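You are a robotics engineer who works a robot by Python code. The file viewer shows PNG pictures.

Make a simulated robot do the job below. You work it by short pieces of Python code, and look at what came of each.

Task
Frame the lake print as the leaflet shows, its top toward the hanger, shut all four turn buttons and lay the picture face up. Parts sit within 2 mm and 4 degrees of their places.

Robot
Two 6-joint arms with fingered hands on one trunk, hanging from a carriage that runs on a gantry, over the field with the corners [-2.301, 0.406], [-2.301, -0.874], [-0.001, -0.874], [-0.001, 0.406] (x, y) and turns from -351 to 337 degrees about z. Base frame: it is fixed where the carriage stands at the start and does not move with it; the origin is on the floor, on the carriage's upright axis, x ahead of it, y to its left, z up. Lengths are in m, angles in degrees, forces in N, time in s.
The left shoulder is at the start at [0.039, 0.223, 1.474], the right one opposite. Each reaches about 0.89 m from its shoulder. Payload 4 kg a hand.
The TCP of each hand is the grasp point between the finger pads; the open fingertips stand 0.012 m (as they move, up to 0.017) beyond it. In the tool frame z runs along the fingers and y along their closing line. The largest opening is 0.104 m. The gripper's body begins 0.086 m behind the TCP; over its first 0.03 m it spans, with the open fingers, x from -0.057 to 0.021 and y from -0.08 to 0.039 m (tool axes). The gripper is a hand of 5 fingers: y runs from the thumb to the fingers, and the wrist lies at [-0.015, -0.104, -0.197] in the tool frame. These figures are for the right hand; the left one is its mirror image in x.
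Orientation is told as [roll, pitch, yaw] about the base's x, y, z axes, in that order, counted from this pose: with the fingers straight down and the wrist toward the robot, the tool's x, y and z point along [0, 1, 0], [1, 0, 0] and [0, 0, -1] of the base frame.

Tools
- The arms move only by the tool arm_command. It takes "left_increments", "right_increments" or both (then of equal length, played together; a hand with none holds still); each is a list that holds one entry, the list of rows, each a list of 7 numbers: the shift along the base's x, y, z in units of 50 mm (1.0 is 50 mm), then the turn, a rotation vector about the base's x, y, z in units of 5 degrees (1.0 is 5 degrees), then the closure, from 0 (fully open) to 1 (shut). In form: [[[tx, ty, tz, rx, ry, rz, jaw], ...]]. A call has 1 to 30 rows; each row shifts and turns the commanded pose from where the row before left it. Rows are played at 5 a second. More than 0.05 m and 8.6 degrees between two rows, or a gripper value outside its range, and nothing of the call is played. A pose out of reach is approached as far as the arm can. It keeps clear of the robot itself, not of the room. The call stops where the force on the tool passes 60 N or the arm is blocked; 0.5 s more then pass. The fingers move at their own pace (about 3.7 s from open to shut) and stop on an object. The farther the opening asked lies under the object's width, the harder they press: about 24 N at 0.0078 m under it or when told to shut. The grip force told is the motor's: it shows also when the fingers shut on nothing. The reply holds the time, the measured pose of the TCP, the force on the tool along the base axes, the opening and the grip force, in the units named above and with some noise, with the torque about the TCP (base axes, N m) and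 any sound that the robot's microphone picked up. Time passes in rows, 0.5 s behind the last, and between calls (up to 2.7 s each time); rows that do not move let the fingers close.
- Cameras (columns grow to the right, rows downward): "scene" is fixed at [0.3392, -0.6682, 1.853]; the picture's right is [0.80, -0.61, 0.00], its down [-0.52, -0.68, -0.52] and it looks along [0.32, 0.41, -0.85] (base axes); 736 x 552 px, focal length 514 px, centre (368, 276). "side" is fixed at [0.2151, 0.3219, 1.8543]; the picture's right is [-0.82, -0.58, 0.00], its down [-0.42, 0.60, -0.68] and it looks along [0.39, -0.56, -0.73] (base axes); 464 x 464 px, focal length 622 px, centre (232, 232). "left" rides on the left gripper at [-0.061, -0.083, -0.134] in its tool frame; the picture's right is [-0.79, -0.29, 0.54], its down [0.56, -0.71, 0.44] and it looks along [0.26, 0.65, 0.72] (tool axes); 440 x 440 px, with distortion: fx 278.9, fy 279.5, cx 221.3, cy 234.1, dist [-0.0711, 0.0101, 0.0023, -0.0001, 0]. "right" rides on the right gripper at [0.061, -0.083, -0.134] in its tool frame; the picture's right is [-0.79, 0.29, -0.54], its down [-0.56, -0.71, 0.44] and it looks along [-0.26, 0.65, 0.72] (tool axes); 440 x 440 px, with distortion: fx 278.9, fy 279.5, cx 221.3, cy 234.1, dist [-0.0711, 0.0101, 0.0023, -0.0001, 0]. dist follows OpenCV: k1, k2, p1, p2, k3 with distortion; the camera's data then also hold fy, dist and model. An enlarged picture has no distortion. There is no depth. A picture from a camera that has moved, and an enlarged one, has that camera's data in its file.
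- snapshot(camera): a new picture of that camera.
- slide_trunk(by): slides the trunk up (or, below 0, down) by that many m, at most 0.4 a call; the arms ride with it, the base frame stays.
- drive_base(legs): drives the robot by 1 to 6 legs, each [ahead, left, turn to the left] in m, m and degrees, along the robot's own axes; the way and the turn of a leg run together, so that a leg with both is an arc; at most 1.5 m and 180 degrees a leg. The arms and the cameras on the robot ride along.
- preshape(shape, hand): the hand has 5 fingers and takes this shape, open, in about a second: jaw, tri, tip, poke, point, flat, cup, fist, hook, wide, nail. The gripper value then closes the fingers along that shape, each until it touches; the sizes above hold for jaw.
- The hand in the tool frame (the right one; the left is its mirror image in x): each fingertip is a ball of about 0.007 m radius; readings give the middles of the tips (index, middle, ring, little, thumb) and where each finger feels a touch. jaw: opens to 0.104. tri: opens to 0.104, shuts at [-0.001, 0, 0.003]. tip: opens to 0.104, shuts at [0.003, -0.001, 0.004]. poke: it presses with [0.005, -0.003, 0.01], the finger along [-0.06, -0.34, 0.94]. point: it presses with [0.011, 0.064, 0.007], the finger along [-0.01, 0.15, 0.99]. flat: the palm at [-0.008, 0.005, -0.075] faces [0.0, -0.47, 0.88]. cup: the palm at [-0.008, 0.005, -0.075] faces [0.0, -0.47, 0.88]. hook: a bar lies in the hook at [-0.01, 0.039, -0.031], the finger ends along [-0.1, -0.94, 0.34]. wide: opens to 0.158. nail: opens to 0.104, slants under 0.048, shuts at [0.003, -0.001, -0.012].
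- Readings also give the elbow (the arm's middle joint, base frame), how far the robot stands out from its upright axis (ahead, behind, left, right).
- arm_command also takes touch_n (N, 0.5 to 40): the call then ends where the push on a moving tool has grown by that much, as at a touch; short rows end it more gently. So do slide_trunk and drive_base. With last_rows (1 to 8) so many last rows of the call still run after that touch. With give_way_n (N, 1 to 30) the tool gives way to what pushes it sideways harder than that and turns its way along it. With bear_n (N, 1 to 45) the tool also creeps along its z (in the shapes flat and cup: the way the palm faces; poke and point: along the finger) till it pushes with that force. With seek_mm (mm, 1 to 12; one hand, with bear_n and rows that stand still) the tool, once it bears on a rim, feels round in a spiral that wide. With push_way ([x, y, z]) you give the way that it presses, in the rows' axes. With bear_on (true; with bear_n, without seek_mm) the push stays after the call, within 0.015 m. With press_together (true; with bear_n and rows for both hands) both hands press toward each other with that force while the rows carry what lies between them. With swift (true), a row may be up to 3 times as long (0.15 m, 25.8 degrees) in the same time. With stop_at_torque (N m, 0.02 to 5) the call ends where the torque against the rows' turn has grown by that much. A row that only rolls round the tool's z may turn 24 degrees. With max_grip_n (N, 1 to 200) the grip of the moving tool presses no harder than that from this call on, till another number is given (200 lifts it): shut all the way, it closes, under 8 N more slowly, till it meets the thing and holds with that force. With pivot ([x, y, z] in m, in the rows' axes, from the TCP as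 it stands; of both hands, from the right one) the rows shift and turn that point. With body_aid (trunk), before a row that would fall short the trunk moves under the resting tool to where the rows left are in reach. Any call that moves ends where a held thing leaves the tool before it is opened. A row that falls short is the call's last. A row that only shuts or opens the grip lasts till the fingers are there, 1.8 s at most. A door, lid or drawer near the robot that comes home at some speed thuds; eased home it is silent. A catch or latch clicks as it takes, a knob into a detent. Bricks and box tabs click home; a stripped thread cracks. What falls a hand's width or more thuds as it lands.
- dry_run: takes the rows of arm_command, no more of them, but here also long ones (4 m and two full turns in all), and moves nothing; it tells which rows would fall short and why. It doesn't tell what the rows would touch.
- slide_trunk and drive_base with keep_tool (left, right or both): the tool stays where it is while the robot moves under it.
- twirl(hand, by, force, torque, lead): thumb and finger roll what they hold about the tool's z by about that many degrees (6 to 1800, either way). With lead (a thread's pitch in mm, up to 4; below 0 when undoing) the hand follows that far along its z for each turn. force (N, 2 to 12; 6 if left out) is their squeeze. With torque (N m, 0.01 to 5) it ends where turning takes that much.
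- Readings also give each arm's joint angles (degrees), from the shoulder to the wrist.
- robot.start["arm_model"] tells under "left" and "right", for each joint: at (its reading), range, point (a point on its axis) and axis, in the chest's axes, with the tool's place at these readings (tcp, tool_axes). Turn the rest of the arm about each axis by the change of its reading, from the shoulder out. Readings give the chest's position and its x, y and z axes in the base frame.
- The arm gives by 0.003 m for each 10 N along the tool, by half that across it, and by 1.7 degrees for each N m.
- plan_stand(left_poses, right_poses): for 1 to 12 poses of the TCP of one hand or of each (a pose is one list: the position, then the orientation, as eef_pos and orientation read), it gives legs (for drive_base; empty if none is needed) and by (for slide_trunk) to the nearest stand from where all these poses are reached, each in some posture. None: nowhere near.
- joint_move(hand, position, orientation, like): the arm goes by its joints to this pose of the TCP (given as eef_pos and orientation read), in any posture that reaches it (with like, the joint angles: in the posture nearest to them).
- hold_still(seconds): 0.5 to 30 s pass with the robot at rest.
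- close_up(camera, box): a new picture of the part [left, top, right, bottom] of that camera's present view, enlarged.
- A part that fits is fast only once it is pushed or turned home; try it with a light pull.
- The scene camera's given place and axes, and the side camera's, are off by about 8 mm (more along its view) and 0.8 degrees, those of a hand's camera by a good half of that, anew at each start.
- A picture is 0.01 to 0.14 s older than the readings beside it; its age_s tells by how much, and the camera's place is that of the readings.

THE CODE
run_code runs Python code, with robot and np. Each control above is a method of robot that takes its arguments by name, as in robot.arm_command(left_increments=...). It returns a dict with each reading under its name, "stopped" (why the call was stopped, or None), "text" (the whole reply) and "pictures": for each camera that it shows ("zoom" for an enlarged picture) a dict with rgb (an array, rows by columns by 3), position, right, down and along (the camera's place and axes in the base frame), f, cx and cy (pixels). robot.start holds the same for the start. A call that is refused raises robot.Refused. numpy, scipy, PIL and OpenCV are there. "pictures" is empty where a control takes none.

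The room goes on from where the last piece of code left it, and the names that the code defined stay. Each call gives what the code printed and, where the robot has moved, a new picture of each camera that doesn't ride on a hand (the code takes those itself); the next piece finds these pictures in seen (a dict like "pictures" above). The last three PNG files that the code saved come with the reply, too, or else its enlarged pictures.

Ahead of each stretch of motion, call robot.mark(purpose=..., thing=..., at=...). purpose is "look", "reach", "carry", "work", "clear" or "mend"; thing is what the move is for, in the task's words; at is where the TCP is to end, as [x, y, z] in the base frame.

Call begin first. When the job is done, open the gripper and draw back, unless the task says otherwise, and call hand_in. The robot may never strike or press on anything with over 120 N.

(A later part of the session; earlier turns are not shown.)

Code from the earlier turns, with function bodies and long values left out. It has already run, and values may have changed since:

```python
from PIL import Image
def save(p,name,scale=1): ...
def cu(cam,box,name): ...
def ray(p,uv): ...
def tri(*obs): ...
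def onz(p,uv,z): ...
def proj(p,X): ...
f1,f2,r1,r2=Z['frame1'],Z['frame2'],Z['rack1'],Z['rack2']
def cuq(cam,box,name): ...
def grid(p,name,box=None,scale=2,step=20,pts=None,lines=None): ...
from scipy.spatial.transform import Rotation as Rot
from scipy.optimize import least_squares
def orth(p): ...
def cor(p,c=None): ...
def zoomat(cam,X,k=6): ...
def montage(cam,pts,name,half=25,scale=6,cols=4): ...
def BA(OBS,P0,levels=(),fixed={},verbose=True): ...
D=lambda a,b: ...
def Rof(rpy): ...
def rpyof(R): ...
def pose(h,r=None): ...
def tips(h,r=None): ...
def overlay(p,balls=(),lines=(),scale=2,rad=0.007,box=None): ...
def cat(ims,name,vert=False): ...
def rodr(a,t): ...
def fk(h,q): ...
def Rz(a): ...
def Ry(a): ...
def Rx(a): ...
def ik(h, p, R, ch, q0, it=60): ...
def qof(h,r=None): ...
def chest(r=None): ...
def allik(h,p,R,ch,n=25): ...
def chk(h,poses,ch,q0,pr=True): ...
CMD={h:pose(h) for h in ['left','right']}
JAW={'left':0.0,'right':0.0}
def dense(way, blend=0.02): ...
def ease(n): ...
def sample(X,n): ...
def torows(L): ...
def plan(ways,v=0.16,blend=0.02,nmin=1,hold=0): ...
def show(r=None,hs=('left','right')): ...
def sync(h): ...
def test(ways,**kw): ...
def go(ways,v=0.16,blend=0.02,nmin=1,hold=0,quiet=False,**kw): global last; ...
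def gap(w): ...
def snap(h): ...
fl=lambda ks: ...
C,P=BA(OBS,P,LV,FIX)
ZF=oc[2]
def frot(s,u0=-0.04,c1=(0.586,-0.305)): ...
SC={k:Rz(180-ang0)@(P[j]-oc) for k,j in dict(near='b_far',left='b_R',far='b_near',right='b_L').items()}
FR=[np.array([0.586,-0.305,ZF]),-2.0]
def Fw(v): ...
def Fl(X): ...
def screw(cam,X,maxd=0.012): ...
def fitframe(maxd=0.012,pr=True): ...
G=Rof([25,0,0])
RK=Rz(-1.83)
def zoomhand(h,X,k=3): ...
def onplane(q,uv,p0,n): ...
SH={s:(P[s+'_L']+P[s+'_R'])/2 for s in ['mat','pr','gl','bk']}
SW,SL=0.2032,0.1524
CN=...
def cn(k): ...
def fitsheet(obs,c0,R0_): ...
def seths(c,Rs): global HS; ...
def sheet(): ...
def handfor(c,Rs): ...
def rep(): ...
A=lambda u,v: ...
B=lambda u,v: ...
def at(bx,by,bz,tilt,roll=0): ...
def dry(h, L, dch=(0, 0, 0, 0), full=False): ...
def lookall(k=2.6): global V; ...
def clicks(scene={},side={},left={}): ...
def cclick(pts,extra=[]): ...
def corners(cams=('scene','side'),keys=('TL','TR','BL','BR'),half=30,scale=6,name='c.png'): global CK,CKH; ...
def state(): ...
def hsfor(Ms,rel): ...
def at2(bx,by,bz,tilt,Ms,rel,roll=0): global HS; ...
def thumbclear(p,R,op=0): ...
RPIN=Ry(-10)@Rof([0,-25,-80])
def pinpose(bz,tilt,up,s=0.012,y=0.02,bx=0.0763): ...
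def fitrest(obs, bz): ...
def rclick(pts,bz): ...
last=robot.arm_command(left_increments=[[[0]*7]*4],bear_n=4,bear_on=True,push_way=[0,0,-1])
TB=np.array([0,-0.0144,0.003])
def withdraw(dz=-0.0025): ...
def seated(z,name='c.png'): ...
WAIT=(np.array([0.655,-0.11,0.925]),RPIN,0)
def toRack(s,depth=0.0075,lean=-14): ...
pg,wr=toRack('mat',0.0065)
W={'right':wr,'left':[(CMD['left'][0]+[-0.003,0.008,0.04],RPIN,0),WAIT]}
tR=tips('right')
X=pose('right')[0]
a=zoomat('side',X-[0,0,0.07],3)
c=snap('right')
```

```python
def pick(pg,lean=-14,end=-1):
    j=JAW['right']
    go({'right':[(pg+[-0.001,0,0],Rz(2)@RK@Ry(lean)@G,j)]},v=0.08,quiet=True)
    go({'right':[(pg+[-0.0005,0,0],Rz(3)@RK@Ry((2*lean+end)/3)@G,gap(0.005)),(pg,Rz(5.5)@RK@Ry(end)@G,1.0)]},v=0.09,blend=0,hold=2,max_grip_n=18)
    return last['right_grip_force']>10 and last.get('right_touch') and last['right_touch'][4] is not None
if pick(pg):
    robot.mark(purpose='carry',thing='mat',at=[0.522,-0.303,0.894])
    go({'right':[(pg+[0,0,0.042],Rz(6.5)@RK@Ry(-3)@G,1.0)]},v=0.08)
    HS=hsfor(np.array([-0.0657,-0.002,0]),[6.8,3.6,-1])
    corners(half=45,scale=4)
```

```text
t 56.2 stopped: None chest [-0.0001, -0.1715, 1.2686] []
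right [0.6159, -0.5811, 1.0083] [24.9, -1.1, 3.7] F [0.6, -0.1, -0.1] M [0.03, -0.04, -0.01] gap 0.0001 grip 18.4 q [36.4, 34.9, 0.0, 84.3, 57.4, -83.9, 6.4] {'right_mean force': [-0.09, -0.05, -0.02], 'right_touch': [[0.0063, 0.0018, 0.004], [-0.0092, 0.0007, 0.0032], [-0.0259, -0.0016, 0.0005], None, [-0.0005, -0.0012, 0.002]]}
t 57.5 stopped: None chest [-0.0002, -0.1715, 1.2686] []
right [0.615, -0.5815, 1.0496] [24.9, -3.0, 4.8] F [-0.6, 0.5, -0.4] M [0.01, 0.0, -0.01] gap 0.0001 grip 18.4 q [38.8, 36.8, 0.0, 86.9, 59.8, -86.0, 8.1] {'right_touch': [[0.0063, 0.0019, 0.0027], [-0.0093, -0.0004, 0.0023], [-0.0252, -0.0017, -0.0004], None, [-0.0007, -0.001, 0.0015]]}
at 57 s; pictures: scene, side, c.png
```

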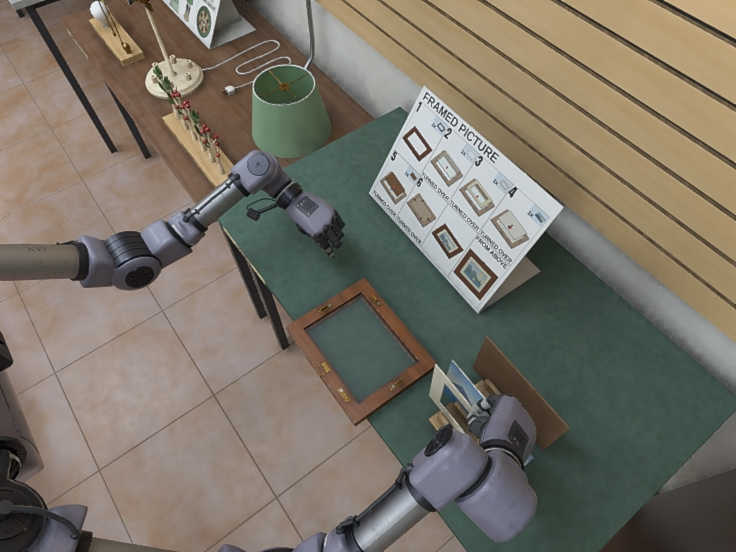

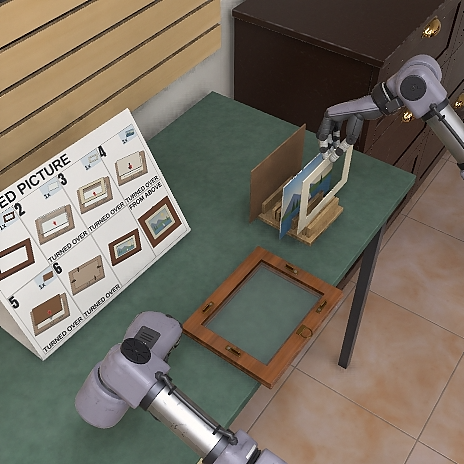

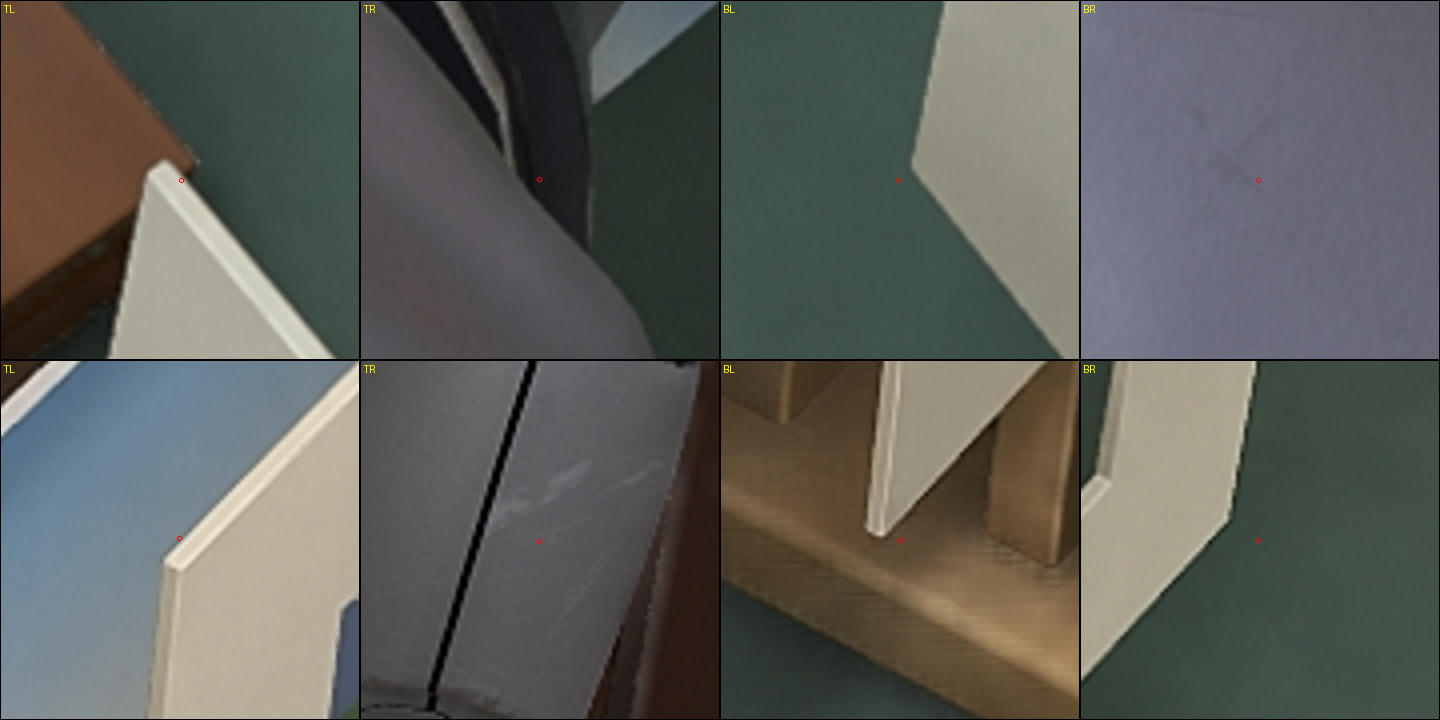

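```python
TH=0.002
cclick([(166,157,'+'),(146,172,'-'),(910,165,'-'),(163,560,'+'),(179,571,'-'),(865,530,'+'),(881,540,'-'),(1229,520,'-')])
Ms,rel=state()
def carry(droop,tilt=32,bz=0.014,bx=0.069):
    global HS
    c0,_=sheet(); Ms,rel=state(); rr=lambda t:rel+[0,droop*np.cos(np.radians(t)),0]
    x1=(c0[0]-FR[0][0])
    W={'right':[(*handfor(c0+[0,0.08,0.002],RK@Ry(90)),1.0),(*handfor([c0[0]+0.006,-0.352,c0[2]+0.002],RK@Ry(89)),1.0),
       (*at2(0.5*x1+0.045,-0.018,0.036,68,Ms,rr(68)),1.0),(*at2(0.08,-0.01,bz+0.012,(68+tilt)/2,Ms,rr((68+tilt)/2)),1.0),(*at2(bx,0,bz,tilt,Ms,rr(tilt)),1.0)]}
    Ls,rows=plan(W,v=0.18,blend=0.01); t,Q=dry('right',[l[:2] for l in Ls['right'][1:]]); print(t,Q[:,1])
    if t.startswith('every'):
        go(W,v=0.18,blend=0.01); HS=hsfor(Ms,rr(tilt)); return True
if carry(6): corners(half=45,scale=4)
```

```text
res mm [-0.   0.  -0.2  0.1 -0.   0.2 -0.3 -0.2  0.2 -0.2 -0.3  0.1 -0.   0.1  0.1 -0.1]
TL [ 0.6194 -0.4774  1.0532] in frame (underside) mm [  35.7 -173.3  187.4]
TR [ 0.6133 -0.6805  1.0584] in frame (underside) mm [  32.9 -376.4  192.7]
BL [ 0.621  -0.4814  0.9008] in frame (underside) mm [  37.3 -177.3   35.1]
BR [ 0.6149 -0.6845  0.9061] in frame (underside) mm [  34.5 -380.4   40.3]
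roll,tilt,yaw [-1.48 89.36 -0.79] TCP in sheet [-0.0698 -0.0018 -0.0009]
rel to nominal [ 6.4  2.4 -1.7]
every row is in reach [36. 34. 30. 25. 20. 14.  7.  2.  0. -2. -4. -5. -5. -5. -4. -2.  0.  2.]
t 61.5 stopped: None chest [-0.0001, -0.1714, 1.2686] []
right [0.5296, -0.3047, 0.9558] [13.3, -65.1, 14.0] F [-0.2, 0.8, -0.4] M [0.0, -0.01, 0.0] gap 0.0003 grip 18.0 q [-9.0, 2.1, 0.0, 118.3, 79.6, -24.0, -65.0] {'right_touch': [[0.0058, 0.0023, 0.0037], [-0.0084, 0.0005, 0.0034], [-0.026, -0.0014, -0.0005], None, [-0.0003, -0.0008, 0.0027]]}
at 61 s; pictures: scene, side, c.png
```

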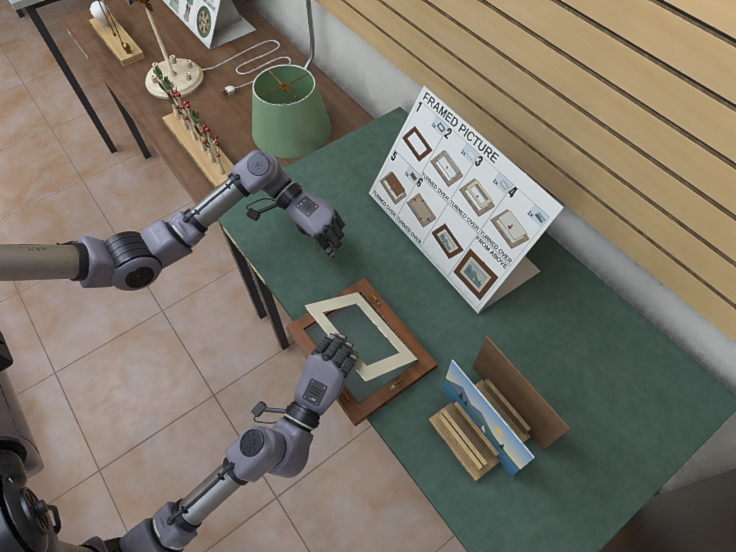

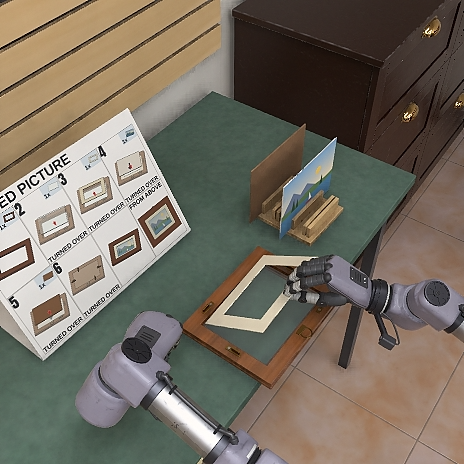

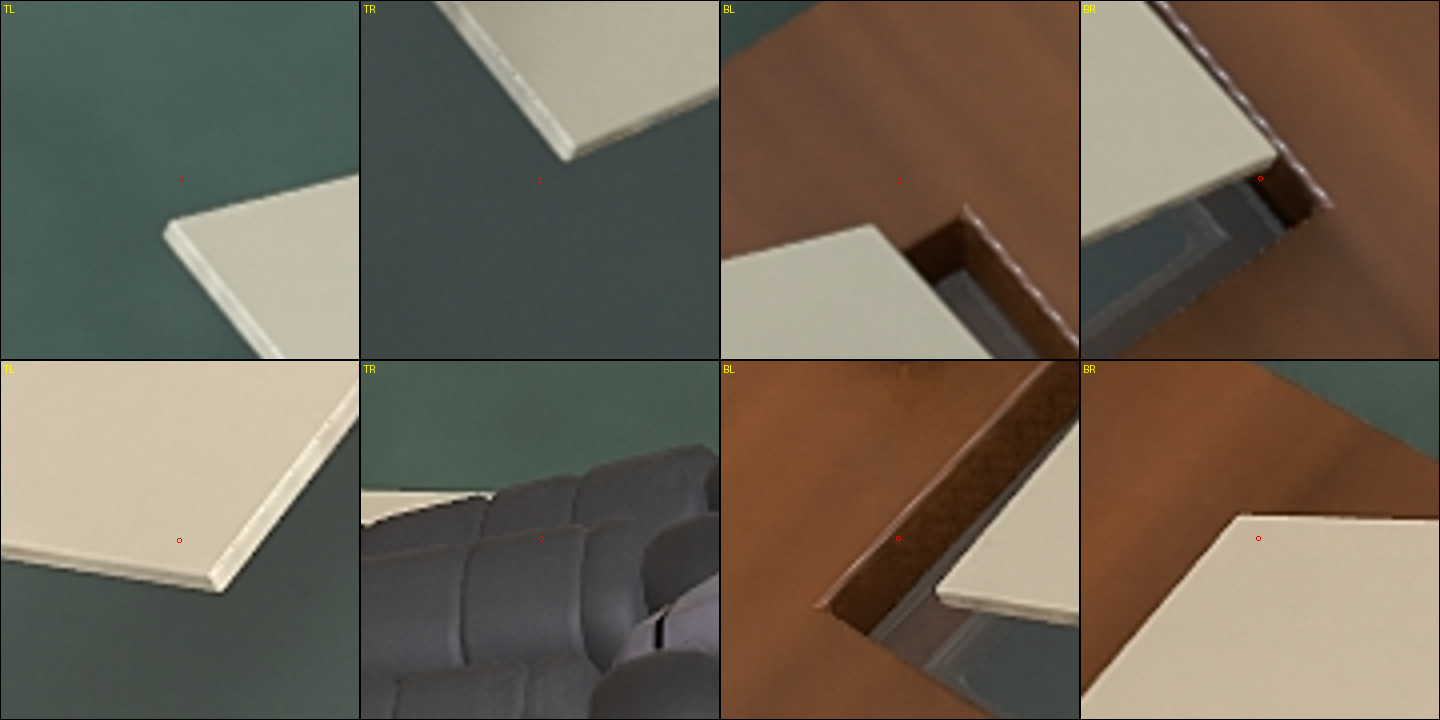

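```python
cclick([(174,218,'+'),(161,235,'-'),(575,149,'+'),(566,164,'-'),(873,222,'+'),(1279,154,'+'),(211,578,'+'),(220,595,'-'),(934,591,'+'),(1238,514,'+')])
go({'right':[(*at(0.072,0,0.003,29),1.0)]},v=0.05)
corners()
```

```text
res mm [-0.4 -0.  -0.  -0.   0.1 -0.  -0.1  0.1  0.   0.2  0.2  0.1 -0.2 -0.2  0.1  0.  -0.2  0.1 -0.  -0. ]
TL [ 0.5249 -0.2017  0.9572] in frame (underside) mm [-63.  100.8  90.6]
TR [ 0.5268 -0.4048  0.9637] in frame (underside) mm [ -57.7 -102.3   97.1]
BL [ 0.6532 -0.2031  0.8751] in frame (underside) mm [ 65.4 101.5   8.5]
BR [ 0.6551 -0.4062  0.8816] in frame (underside) mm [  70.6 -101.5   15. ]
roll,tilt,yaw [-1.83 32.63  1.48] TCP in sheet [-0.0701 -0.0012 -0.0004]
rel to nominal [ 4.1  8.2 -1.2]
OFF right [ 0.0014 -0.0013 -0.0014]
t 62.7 stopped: None chest [-0.0003, -0.1715, 1.2686] []
right [0.5313, -0.3051, 0.9388] [16.2, -68.7, 9.9] F [0.8, -0.2, -1.3] M [0.02, 0.03, 0.01] gap 0.0003 grip 17.9 q [-9.1, 6.2, 0.0, 112.5, 108.1, -20.5, -90.3] {'right_touch': [[0.0059, 0.0018, 0.0027], [-0.0098, 0.0001, 0.0033], [-0.0255, -0.0017, -0.0007], None, [0.0, -0.0005, 0.0023]]}
at 63 s; pictures: scene, side, c.png
```

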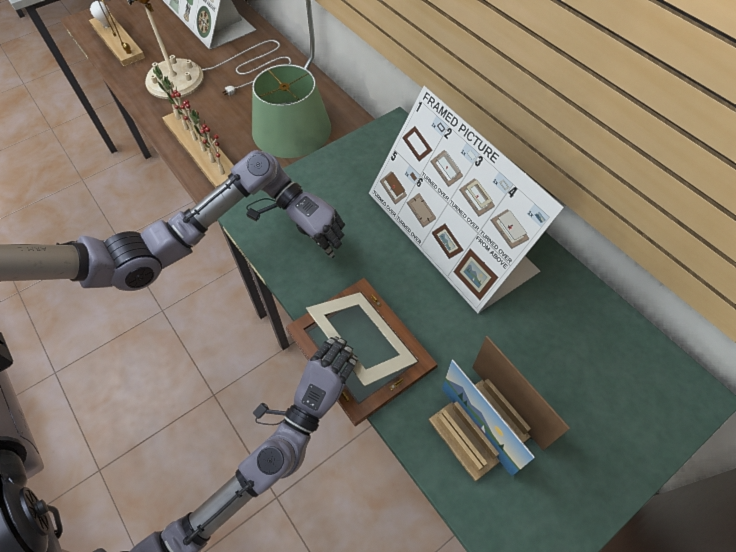

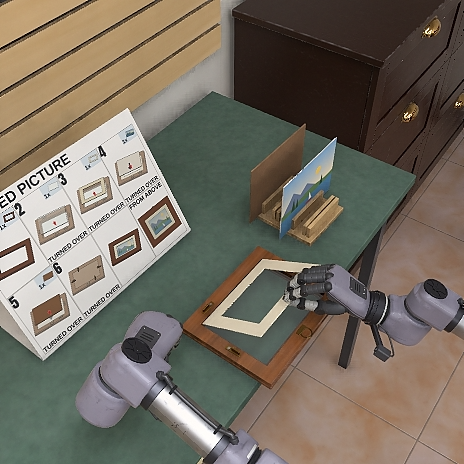

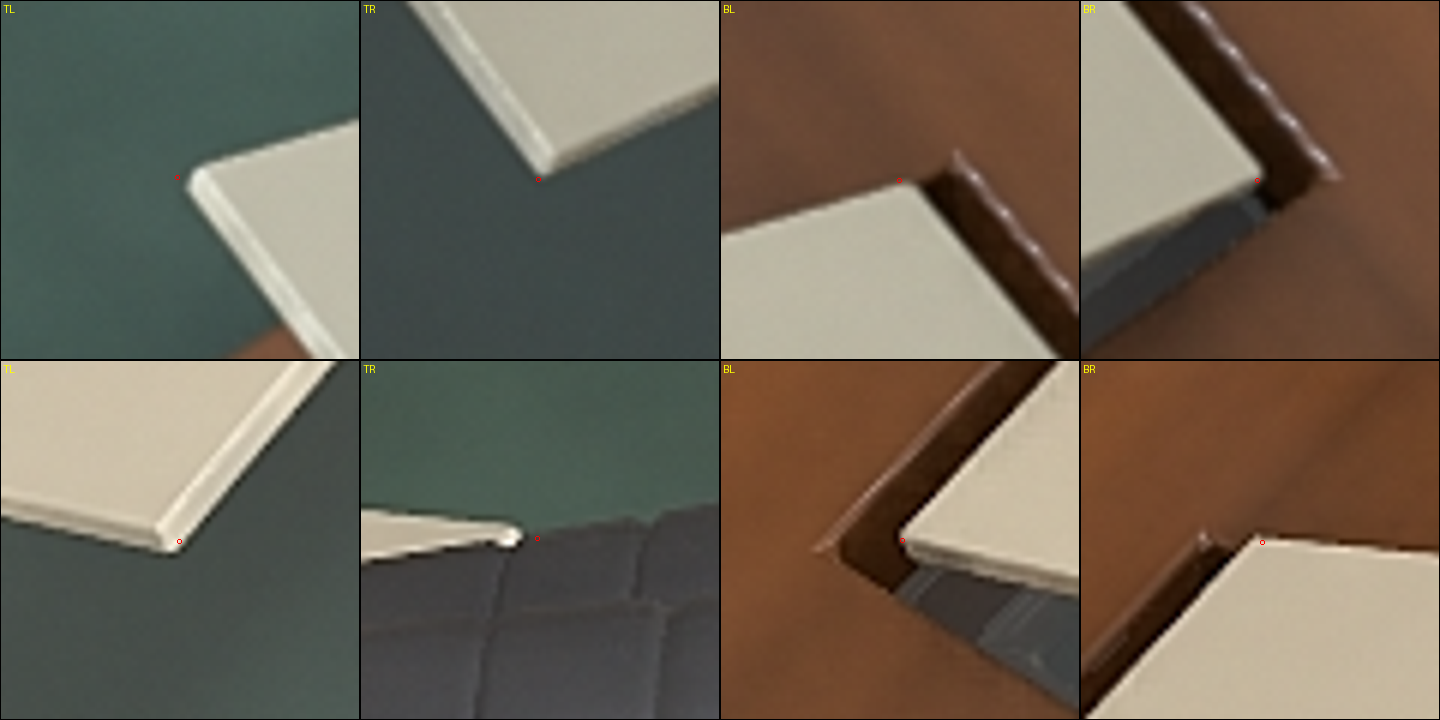

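```python
cclick([(203,165,'+'),(184,188,'-'),(555,160,'+'),(543,181,'-'),(909,180,'+'),(1267,173,'+'),(158,529,'+'),(173,556,'-'),(897,537,'+'),(1256,534,'+')])
BZ=-0.0080
def lower1(t1=23):
    global HS
    Ms,rel=state(); c,Rs=sheet(); t0=Rot.from_matrix(Rz(-FR[1])@Rs).as_euler('yxz',degrees=True)[0]
    r2_=np.array([5.8,-3,rel[2]-0.5])
    W={'right':[(*at2(0.073,0,0.001,t0,Ms,rel),1.0),(*at2(0.073,0,BZ,t0-0.5,Ms,rel),1.0)]+[(*at2(0.073+0.001*f,0,BZ,t0-0.5+(t1-t0+0.5)*f,Ms,rel+(r2_-rel)*f),1.0) for f in (1/3,2/3,1)]}
    go(W,v=0.04,blend=0.001); HS=hsfor(Ms,r2_)
lower1(); fitframe(); corners()
```

```text
res mm [-0.4 -0.1 -0.  -0.1  0.1 -0.  -0.   0.1  0.2  0.1  0.1  0.2  0.  -0.1  0.   0.1 -0.1  0.1 -0.1  0. ]
TL [ 0.5272 -0.2009  0.9429] in frame (underside) mm [-60.6 101.6  76.3]
TR [ 0.5239 -0.4041  0.9435] in frame (underside) mm [ -60.6 -101.6   76.9]
BL [ 0.66   -0.2034  0.8681] in frame (underside) mm [ 72.2 101.4   1.5]
BR [ 0.6567 -0.4066  0.8688] in frame (underside) mm [  72.2 -101.8    2.2]
roll,tilt,yaw [-0.18 29.37  0.  ] TCP in sheet [-0.0709 -0.0012 -0.0005]
rel to nominal [ 3.9  8.5 -1.3]
t 64.5 stopped: None chest [-0.0002, -0.1716, 1.2686] []
right [0.5256, -0.3039, 0.9162] [14.0, -63.7, 12.7] F [0.1, 0.1, 1.1] M [0.02, -0.04, -0.03] gap 0.0003 grip 18.0 q [-10.1, 3.7, 0.0, 113.2, 92.1, -22.2, -77.2] {'right_touch': [[0.0056, 0.001, 0.0043], [-0.0093, -0.0005, 0.0043], [-0.0251, -0.0012, -0.0002], None, [-0.0004, -0.0022, 0.0023]]}
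frame [array([ 0.5856, -0.3036,  0.8657]), np.float64(-0.9081068169290016)] [('left', 'side', [-0.2, -0.1]), ('far', 'scene', [-0.0, 0.3]), ('far', 'side', [0.6, -0.6]), ('right', 'scene', [-0.0, 0.1])]
at 65 s; pictures: scene, side, c.png
```

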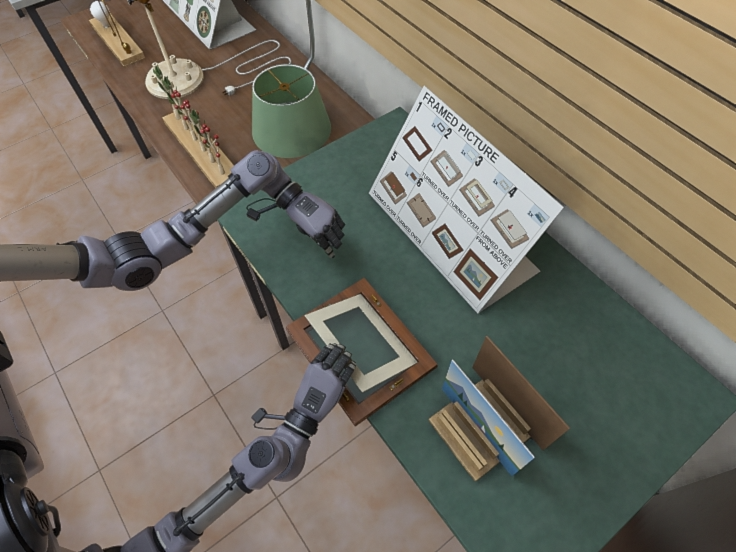

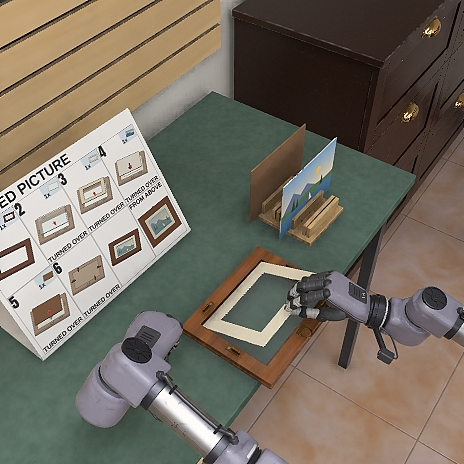

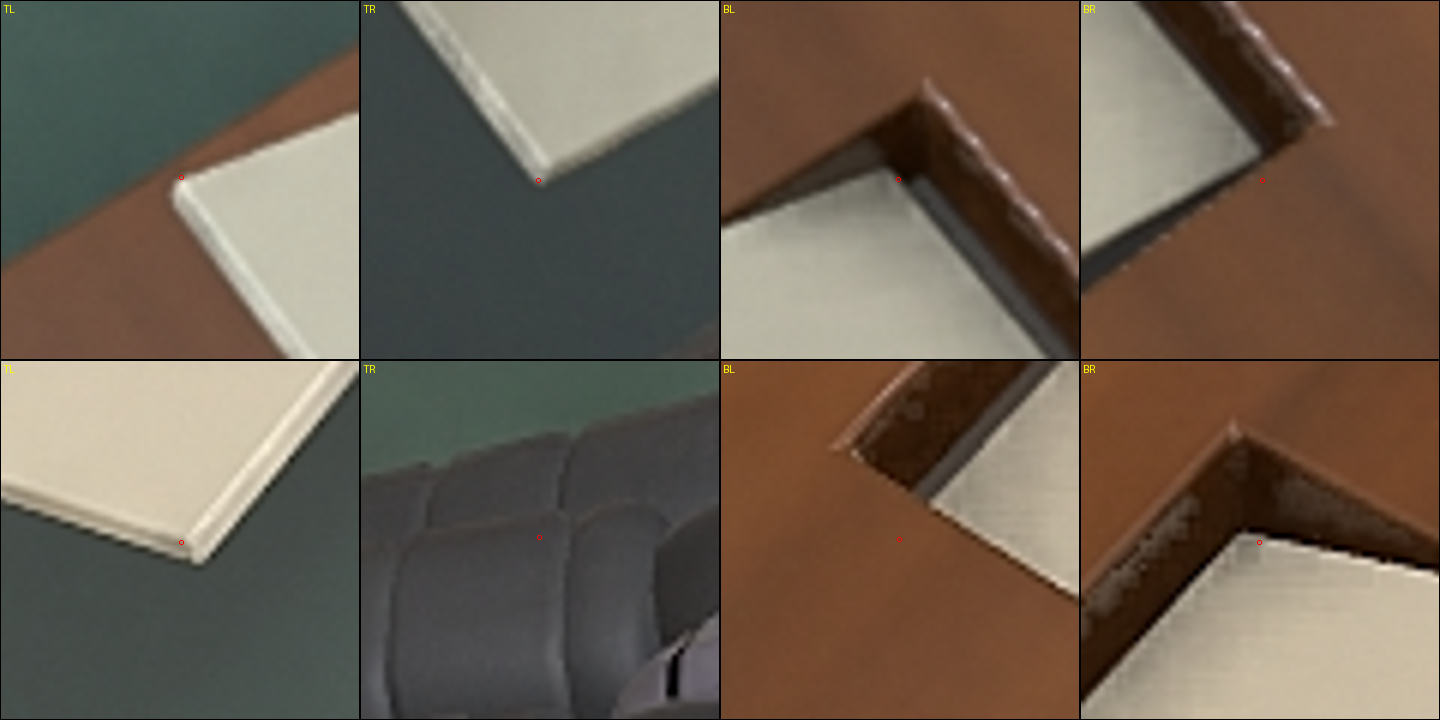

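```python
def fitframe(maxd=0.012,pr=True):
    ob=[(k,c,screw(c,Fw(v),maxd)) for k,v in SC.items() for c in ('scene','side') if (k,c)!=('far','side')]; ob=[o for o in ob if o[2] is not None]
    if len(set(o[0] for o in ob))<2: print('frame not seen',ob); return
    f=lambda x:np.concatenate([((Rz(x[2])@SC[k])[:2]+x[:2]-Y[:2])*1000 for k,c,Y in ob])
    s=least_squares(f,[*FR[0][:2],FR[1]],loss='soft_l1',f_scale=0.3)
    FR[0]=np.array([*s.x[:2],ZF]);FR[1]=s.x[2]
    if pr: print('frame',FR,[(k,c,r.round(1).tolist()) for (k,c,Y),r in zip(ob,s.fun.reshape(-1,2))])
fitframe()
cclick([(180,178,'+'),(170,202,'-'),(551,166,'+'),(542,189,'-'),(890,163,'+'),(1266,158,'+'),(188,541,'+'),(200,567,'-'),(1241,530,'+')])
def lower2(t1,bx=0.0766,rx=6.5):
    global HS
    Ms,rel=state(); c,Rs=sheet(); t0=Rot.from_matrix(Rz(-FR[1])@Rs).as_euler('yxz',degrees=True)[0]; b0=Fl(c+Rs@[SL/2,0,-TH/2])[0]
    r3_=np.array([rx,-14,rel[2]-0.2]); sync('left')
    W={'right':[(*at2(b0+(bx-b0)*f,0,BZ,t0+(t1-t0)*f,Ms,rel+(r3_-rel)*f),1.0) for f in np.linspace(0,1,6)[1:]],
       'left':[(pinpose(BZ,t1,0.04,0.014,0.018)[0]+[0,0.02,0],RPIN,0),(*pinpose(BZ,t1,0.007,0.014,0.018),0)]}
    print(thumbclear(*W['right'][-1][:2],0.003))
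    go(W,v=0.16,blend=0.01); HS=hsfor(Ms,r3_); print(1000*Fl(tips('left')[0]))
lower2(13.0); fitframe(); corners()
```

```text
frame [array([ 0.5857, -0.3037,  0.8657]), np.float64(-0.9537104986034661)] [('left', 'side', [-0.0, -0.2]), ('far', 'scene', [0.1, 0.1]), ('right', 'scene', [-0.1, 0.0])]
res mm [-0.2 -0.  -0.1 -0.2  0.   0.2 -0.1  0.   0.   0.2  0.2 -0.1 -0.  -0.1 -0.   0.1 -0.1  0. ]
TL [ 0.5208 -0.2009  0.9178] in frame (underside) mm [-67.  101.7  51.1]
TR [ 0.5185 -0.4041  0.9179] in frame (underside) mm [ -65.9 -101.5   51.2]
BL [ 0.6612 -0.2025  0.8586] in frame (underside) mm [ 73.4 102.4  -8.1]
BR [ 0.6589 -0.4057  0.8587] in frame (underside) mm [  74.5 -100.8   -7.9]
roll,tilt,yaw [-0.03 22.84  0.31] TCP in sheet [-0.071  -0.0012  0.0007]
rel to nominal [ 5.6 -3.2 -1.5]
[[-68.9, -1.4, 10.2], [-89.3, -8.8, 6.0], [-120.0, -23.4, 9.9], [-142.5, -35.3, 13.1]]
t 67.0 stopped: None chest [-0.0002, -0.1715, 1.2686] []
right [0.5196, -0.3046, 0.8931] [12.5, -62.7, 14.0] F [-1.0, 0.8, -0.3] M [0.02, -0.01, -0.06] gap 0.0003 grip 17.9 q [-10.8, 4.6, 0.0, 110.6, 97.6, -22.1, -83.3] {'right_touch': [[0.0055, -0.0002, 0.0039], [-0.0103, 0.0001, 0.0057], [-0.026, -0.0014, 0.0015], None, [0.0002, -0.0026, 0.0016]]}
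left [0.6551, -0.2902, 0.8824] [10.8, -26.4, -84.8] F [-0.2, -0.6, 0.7] M [0.04, 0.02, 0.0] gap 0.0 grip 0.1 q [49.8, -18.8, 0.0, 41.1, 48.1, -65.3, -84.9] {}
[65.0794 12.4098 13.6905]
frame [array([ 0.5858, -0.3036,  0.8657]), np.float64(-0.9751841108532174)] [('left', 'scene', [-0.0, -0.1]), ('right', 'scene', [0.0, 0.1])]
at 67 s; pictures: scene, side, c.png
```

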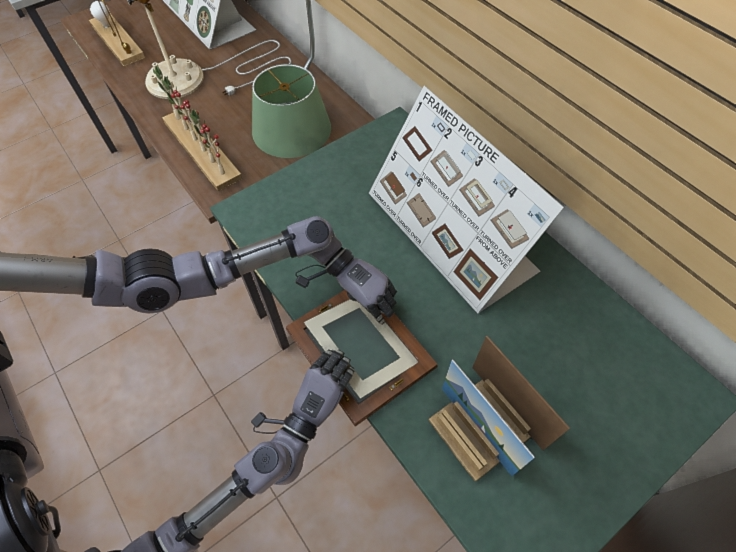

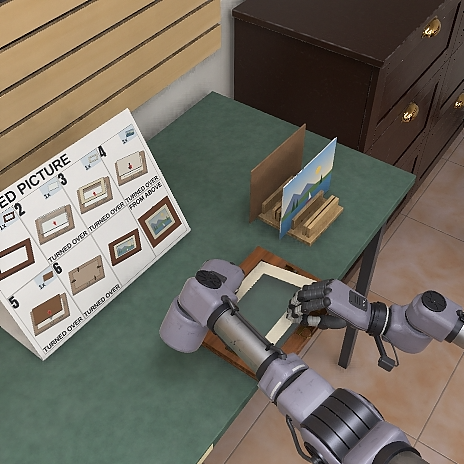

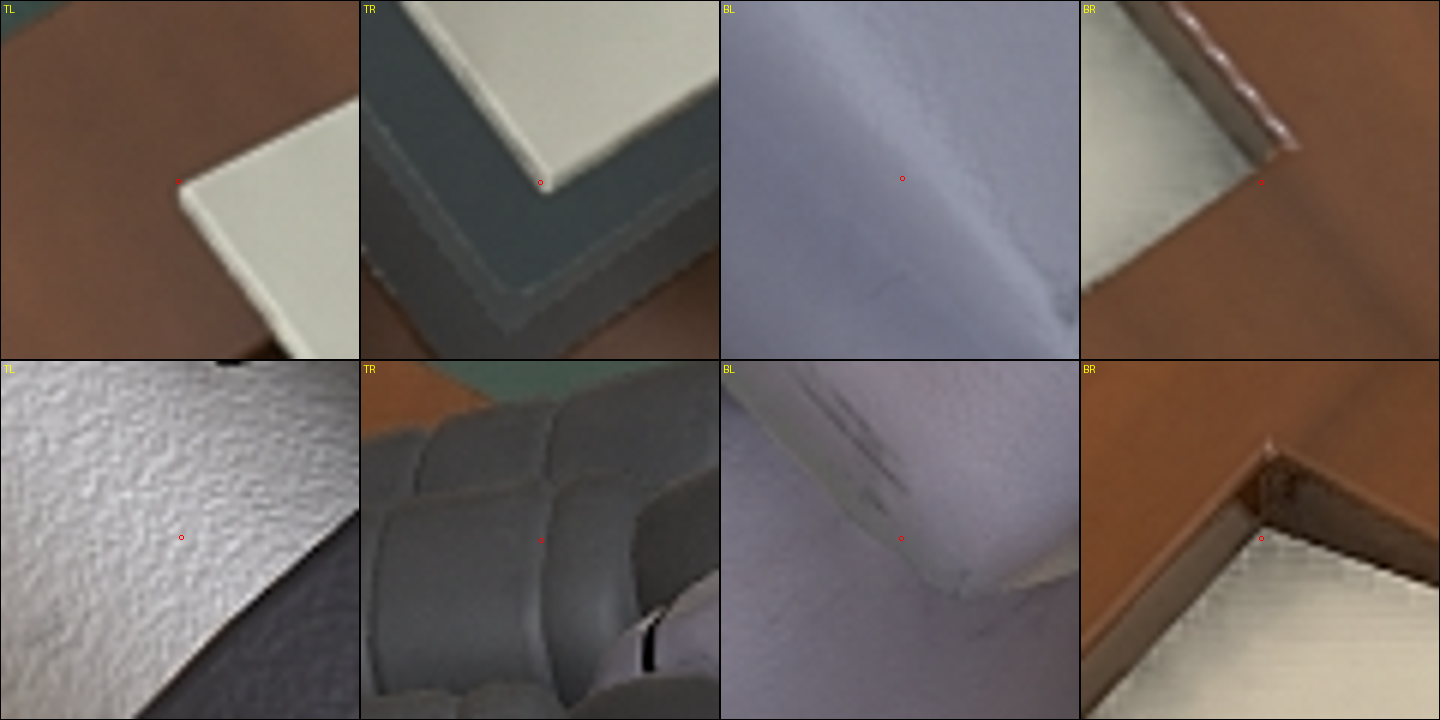

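```python
x=rclick([(181,183,'+'),(554,178,'+'),(548,197,'-'),(1263,523,'+')],BZ)
def pin(thing,tilt,f=3):
    global last
    sync('left'); pp=pinpose(BZ,tilt,0.001,0.014,0.012)
    robot.mark(purpose='work',thing=thing,at=[float(v) for v in pp[0]])
    go({'left':[(*pp,0)]},v=0.03,quiet=True)
    last=robot.arm_command(left_increments=[[[0]*7]*4],bear_n=f,bear_on=True,push_way=[0,0,-1]); show()
    t=last.get('left_touch')
    if t and t[0] is not None:
        pl,Rl=pose('left'); c=1000*Fl(pl+Rl@np.array(t[0])); print('pin at',c); return 50<c[0]<74
def release(thing,dz=-0.0025):
    p,R=CMD['right']
    robot.mark(purpose='clear',thing=thing,at=[float(v) for v in p+[-0.024,0,0]])
    go({'right':[(p+R[:,1]*0.0045,R,gap(0.013))]},v=0.02,nmin=2,hold=1); print(thumbclear(*pose('right'),0.0075))
    go(withdraw(dz),v=0.045,blend=0.002); show(hs=['left'])
    fitframe(); overlay(zoomat('scene',FR[0],3.6)).save('a.png'); seated(BZ+TH)
if x[0]>75.7 and abs(x[1])<0.9 and abs(x[3])<0.3:
    if pin('mat',x[2]): release('mat')
```

```text
res [-0.1 -0.1  0.   0.1  0.  -0.  -0.  -0. ] x [76.24 -0.45 13.25  0.19]
TL [ 0.5153 -0.2017  0.8936] in frame (underside) mm [-72.4 100.7  26.9]
TR [ 0.5125 -0.4049  0.8936] in frame (underside) mm [ -71.8 -102.5   26.9]
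BL [ 0.6636 -0.2038  0.8587] in frame (underside) mm [ 75.9 101.2  -8. ]
BR [ 0.6608 -0.407   0.8587] in frame (underside) mm [  76.6 -102.    -8. ]
roll,tilt,yaw [ 0.   13.25  0.19] TCP in sheet [-0.0707 -0.0003  0.0009]
rel to nominal [  6.4 -13.8  -1.6]
t 68.9 stopped: None chest [-0.0, -0.1715, 1.2687] []
left [0.6572, -0.2984, 0.8723] [10.8, -26.5, -84.8] F [-1.1, 0.6, 3.3] M [-0.02, 0.07, -0.01] gap 0.0 grip 0.1 q [52.3, -18.9, 0.0, 34.6, 50.1, -62.2, -87.9] {'left_mean force': [-0.35, 0.33, 1.67], 'left_touch': [[-0.0095, 0.0019, 0.0103], None, None, None, None]}
right [0.5197, -0.3046, 0.8932] [12.5, -62.7, 13.9] F [-0.3, 0.0, 0.6] M [0.02, -0.05, -0.04] gap 0.0003 grip 17.6 q [-10.8, 4.5, 0.0, 110.6, 97.5, -22.0, -83.3] {'right_mean force': [-0.57, 0.08, 0.04], 'right_touch': [[0.0059, -0.0002, 0.0047], [-0.01, 0.0008, 0.0052], [-0.0257, -0.0018, 0.002], None, [0.0001, -0.0025, 0.0012]]}
pin at [64.7377 -1.3361 -3.2327]
t 70.0 stopped: None chest [-0.0, -0.1716, 1.2685] []
right [0.522, -0.3045, 0.8968] [12.5, -62.6, 13.7] F [-0.3, 0.8, 0.5] M [-0.01, -0.02, -0.03] gap 0.0137 grip 0.1 q [-10.5, 4.0, 0.0, 111.1, 94.9, -22.2, -81.0] {'right_touch': [None, None, None, None, [0.0002, -0.0081, 0.0001]]}
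[[-68.4, -2.7, 9.7], [-88.6, -10.0, 5.8], [-118.8, -24.3, 10.8], [-140.8, -35.9, 15.1]]
t 72.0 stopped: None chest [-0.0002, -0.1715, 1.2686] []
right [0.5011, -0.3033, 0.8942] [16.2, -54.9, 10.5] F [-0.2, 0.4, 0.3] M [-0.03, -0.01, 0.02] gap 0.0143 grip 0.1 q [-14.1, -2.1, 0.0, 117.8, 66.1, -26.4, -55.5] {}
t 72.0 stopped: None chest [-0.0002, -0.1715, 1.2686] []
left [0.656, -0.2974, 0.8704] [10.8, -26.3, -84.7] F [-0.9, -0.3, 1.3] M [-0.03, 0.05, -0.01] gap 0.0 grip 0.0 q [52.5, -18.9, 0.0, 34.1, 50.3, -61.9, -88.3] {'left_touch': [[-0.0091, 0.0013, 0.0111], None, None, None, None]}
frame [array([ 0.5857, -0.3036,  0.8657]), np.float64(-0.9880948779849518)] [('left', 'scene', [-0.0, -0.0]), ('right', 'scene', [-0.1, 0.2]), ('right', 'side', [0.1, -0.1])]
at 72 s; pictures: scene, side, a.png, c.png
```

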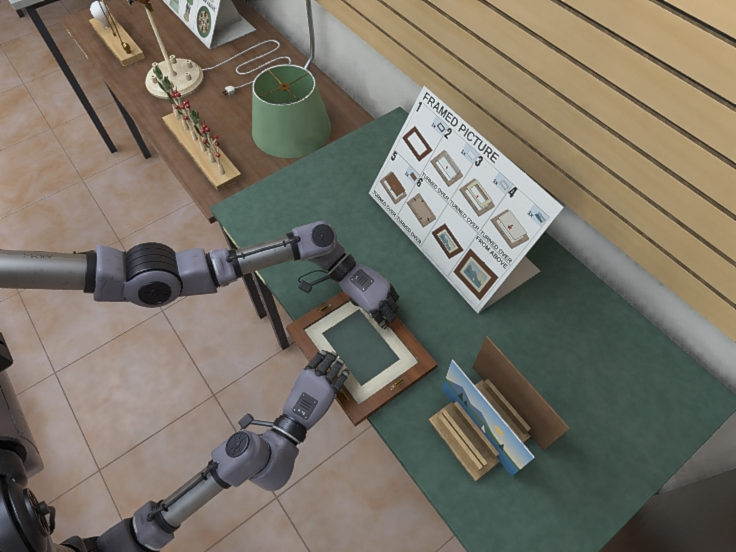

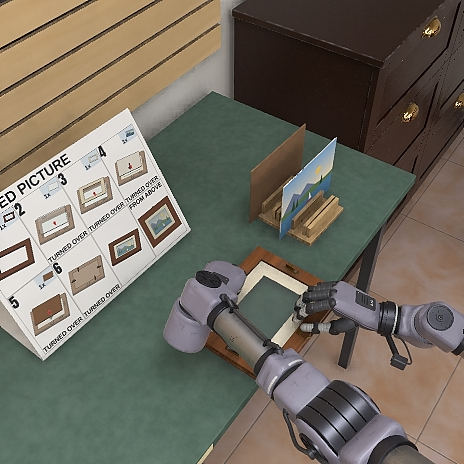

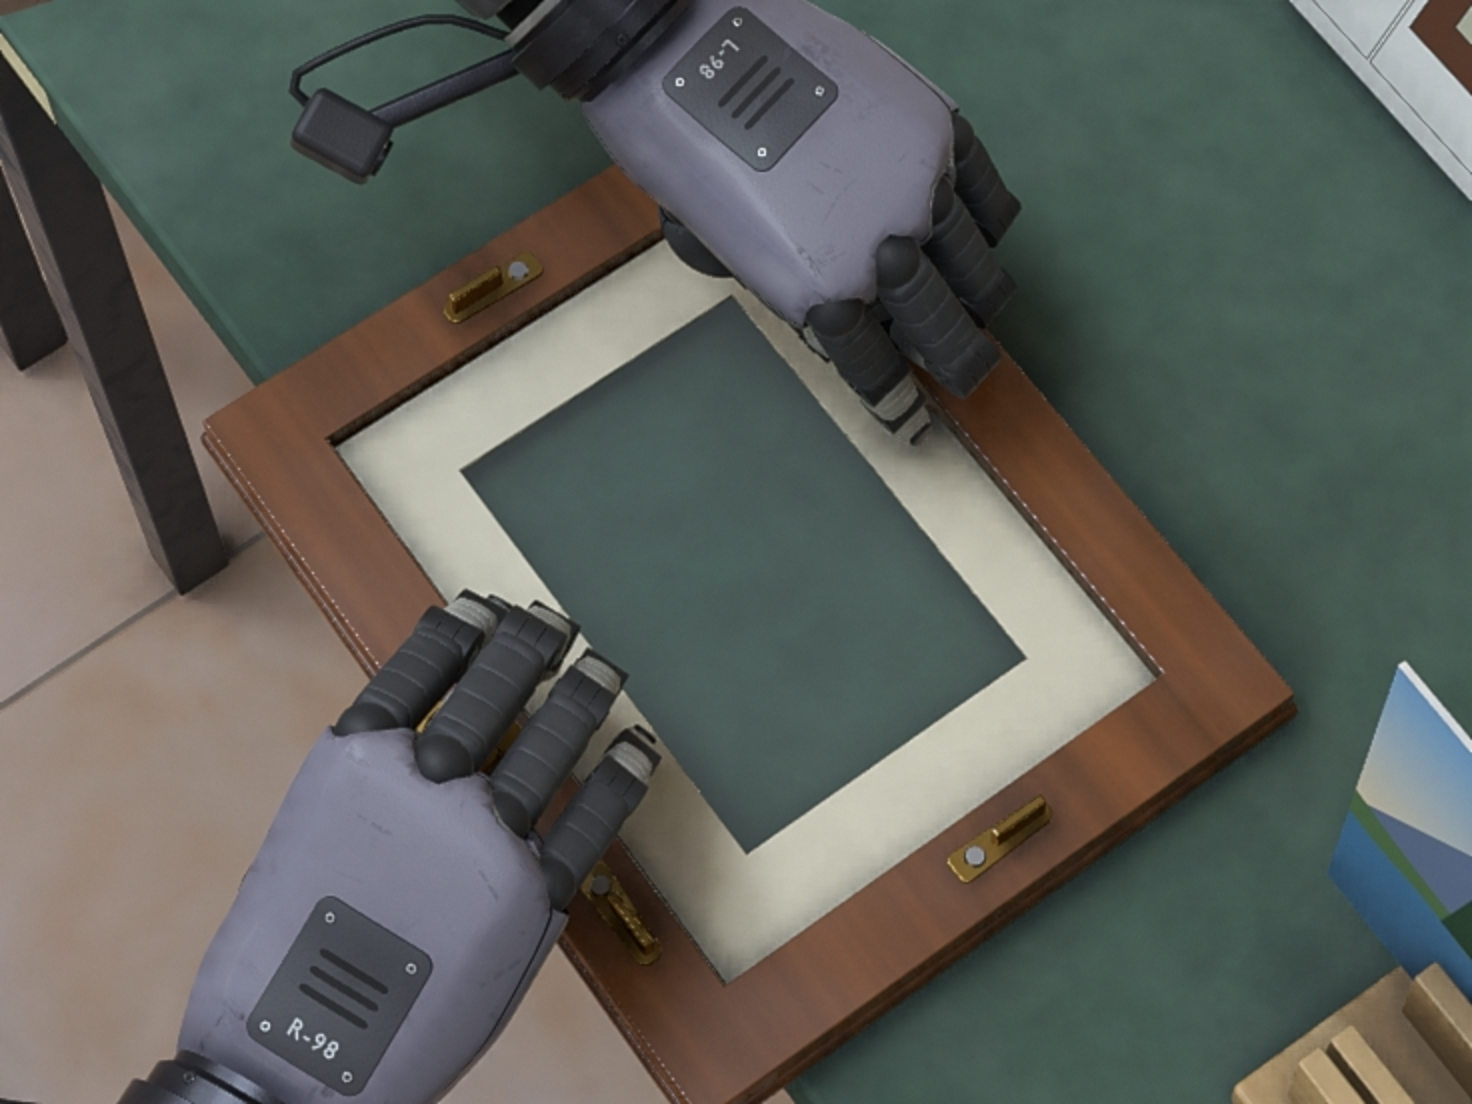

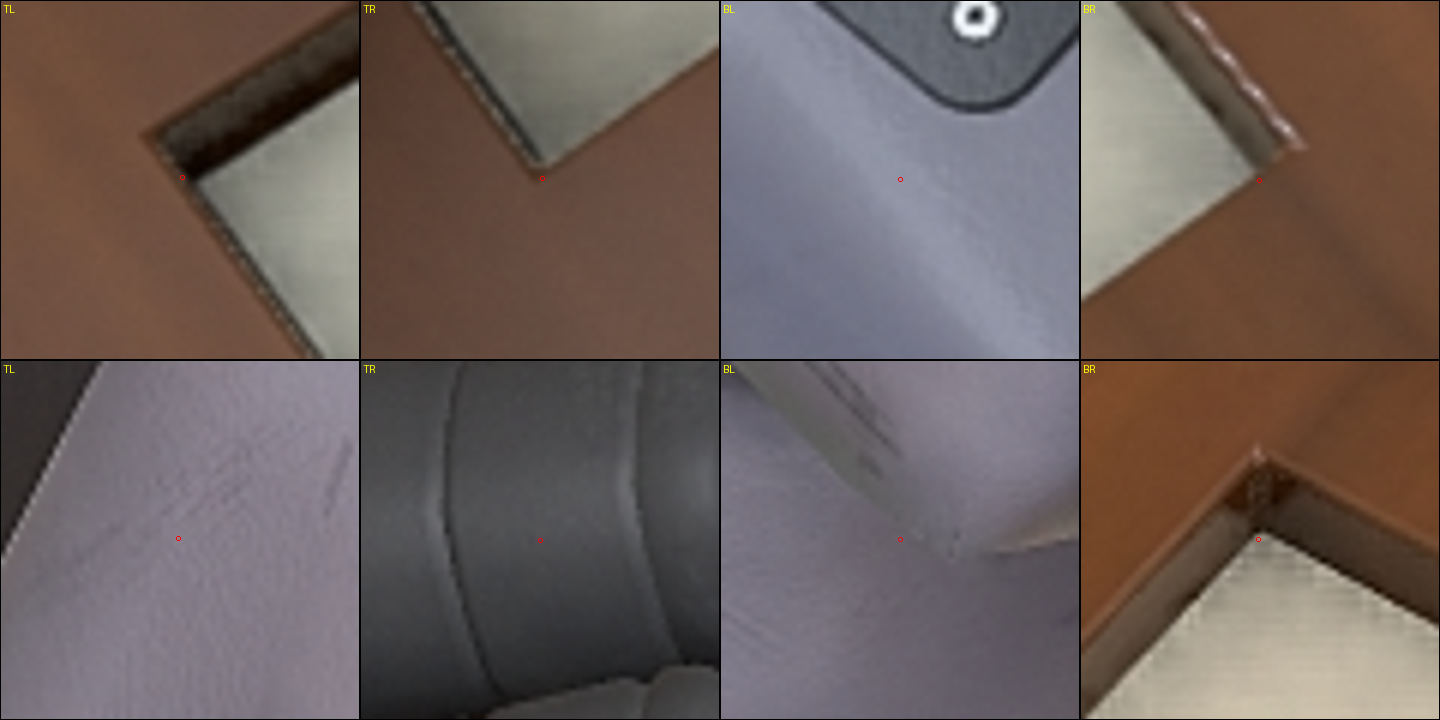

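```python
def toRack2(s,depth=0.0065,lean=-2):
    pg=SH[s]+[0,-0.001,-depth]; p,R=CMD['right']; j=gap(0.018); Ra=Rz(5.5)@RK@Ry(lean)@G
    return pg,Ra,[(p+[0.002,-0.02,0.025],R,j),([0.55,-0.44,1.0],Ry(-30)@G,j),([pg[0]-0.05,-0.53,1.055],Rz(3)@Ry(-12)@G,j),(pg+[0,0,0.042],Ra,j),(pg+[0,0,0.028],Ra,j)]
sync('left')
pg,Ra,wr=toRack2('pr')
W={'right':wr,'left':[(CMD['left'][0]+[-0.003,0.008,0.04],RPIN,0),WAIT]}
test(W,v=0.2,blend=0.012)
robot.mark(purpose='reach',thing='lake print',at=[float(v) for v in pg])
go(W,v=0.2,blend=0.012)
seated(BZ+TH,'b.png')
def pick2(pg,Ra):
    go({'right':[(pg,Ra,gap(0.013))]},v=0.08,quiet=True)
    go({'right':[(pg,Ra,1.0)]},hold=2,max_grip_n=18)
    return last['right_grip_force']>10 and last.get('right_touch') and last['right_touch'][4] is not None
if np.linalg.norm(pose('right')[0]-CMD['right'][0])<0.0025 and pick2(pg,Ra):
    robot.mark(purpose='carry',thing='lake print',at=[0.52,-0.304,0.894])
    go({'right':[(pg+[0,0,0.042],Rz(6.5)@RK@Ry(-3)@G,1.0)]},v=0.08)
    HS=hsfor(np.array([-0.0657,-0.002,0]),[6.5,3,-1.3]); TH=0.0022
    corners(half=45,scale=4)
```

```text
right 15 rows; err 0.0001 qmin [-14.  -2.  73.  34. -86. -54.] qmax [ 47.  36. 125.  65. -27.  20.] step [ 8.  6. 11. 10.  7. 15.]
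left 15 rows; err 0.0001 qmin [ 43. -20.  35.  45. -85. -88.] qmax [ 52.  -2.  66.  59. -62. -77.] step [2. 2. 5. 2. 3. 3.]
every row is in reach
left fingertips at the last pose, as now bent (base frame): [[0.65, -0.113, 0.92], [0.653, -0.085, 0.965], [0.666, -0.077, 0.974], [0.68, -0.068, 0.981], [0.639, -0.092, 0.958]]
right fingertips at the last pose, as now bent (base frame): [[0.672, -0.574, 1.036], [0.673, -0.59, 1.029], [0.675, -0.606, 1.025], [0.676, -0.629, 1.028], [0.644, -0.583, 1.032]]
t 75.5 stopped: None chest [-0.0002, -0.1716, 1.2686] []
right [0.6583, -0.5822, 1.0359] [25.0, -2.3, 3.7] F [-0.6, 0.6, -0.3] M [0.0, 0.02, 0.02] gap 0.0173 grip 0.1 q [47.4, 30.3, 0.0, 72.7, 52.4, -85.4, 1.3] {}
left [0.6539, -0.1111, 0.9244] [11.5, -26.4, -85.0] F [1.1, 0.4, -0.4] M [-0.01, 0.0, 0.0] gap 0.0 grip 0.0 q [42.6, -1.6, 0.0, 65.8, 59.3, -84.4, -78.0] {}
t 77.8 stopped: None chest [-0.0002, -0.1716, 1.2686] []
right [0.6591, -0.5827, 1.008] [24.9, -2.3, 3.7] F [0.5, 0.0, 0.7] M [-0.06, -0.04, 0.07] gap 0.0 grip 17.4 q [45.3, 29.8, 0.0, 71.1, 52.4, -82.3, -0.7] {'right_mean force': [-0.05, 0.12, 0.22], 'right_touch': [[0.0071, 0.0016, 0.0044], [-0.0089, 0.0001, 0.0036], [-0.0247, -0.0019, 0.0006], None, [0.0002, -0.0008, 0.0035]]}
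t 79.1 stopped: None chest [-0.0002, -0.1716, 1.2686] []
right [0.6588, -0.5829, 1.0489] [24.8, -3.1, 4.7] F [-0.7, 0.2, -0.5] M [-0.02, -0.04, -0.03] gap 0.0 grip 17.9 q [48.3, 30.8, 0.0, 73.2, 53.4, -86.3, 0.8] {'right_touch': [[0.007, 0.003, 0.003], [-0.0092, -0.0003, 0.0034], [-0.0254, -0.0033, -0.0003], None, [-0.0012, 0.0001, 0.0034]]}
at 79 s; pictures: scene, side, b.png, c.png
```

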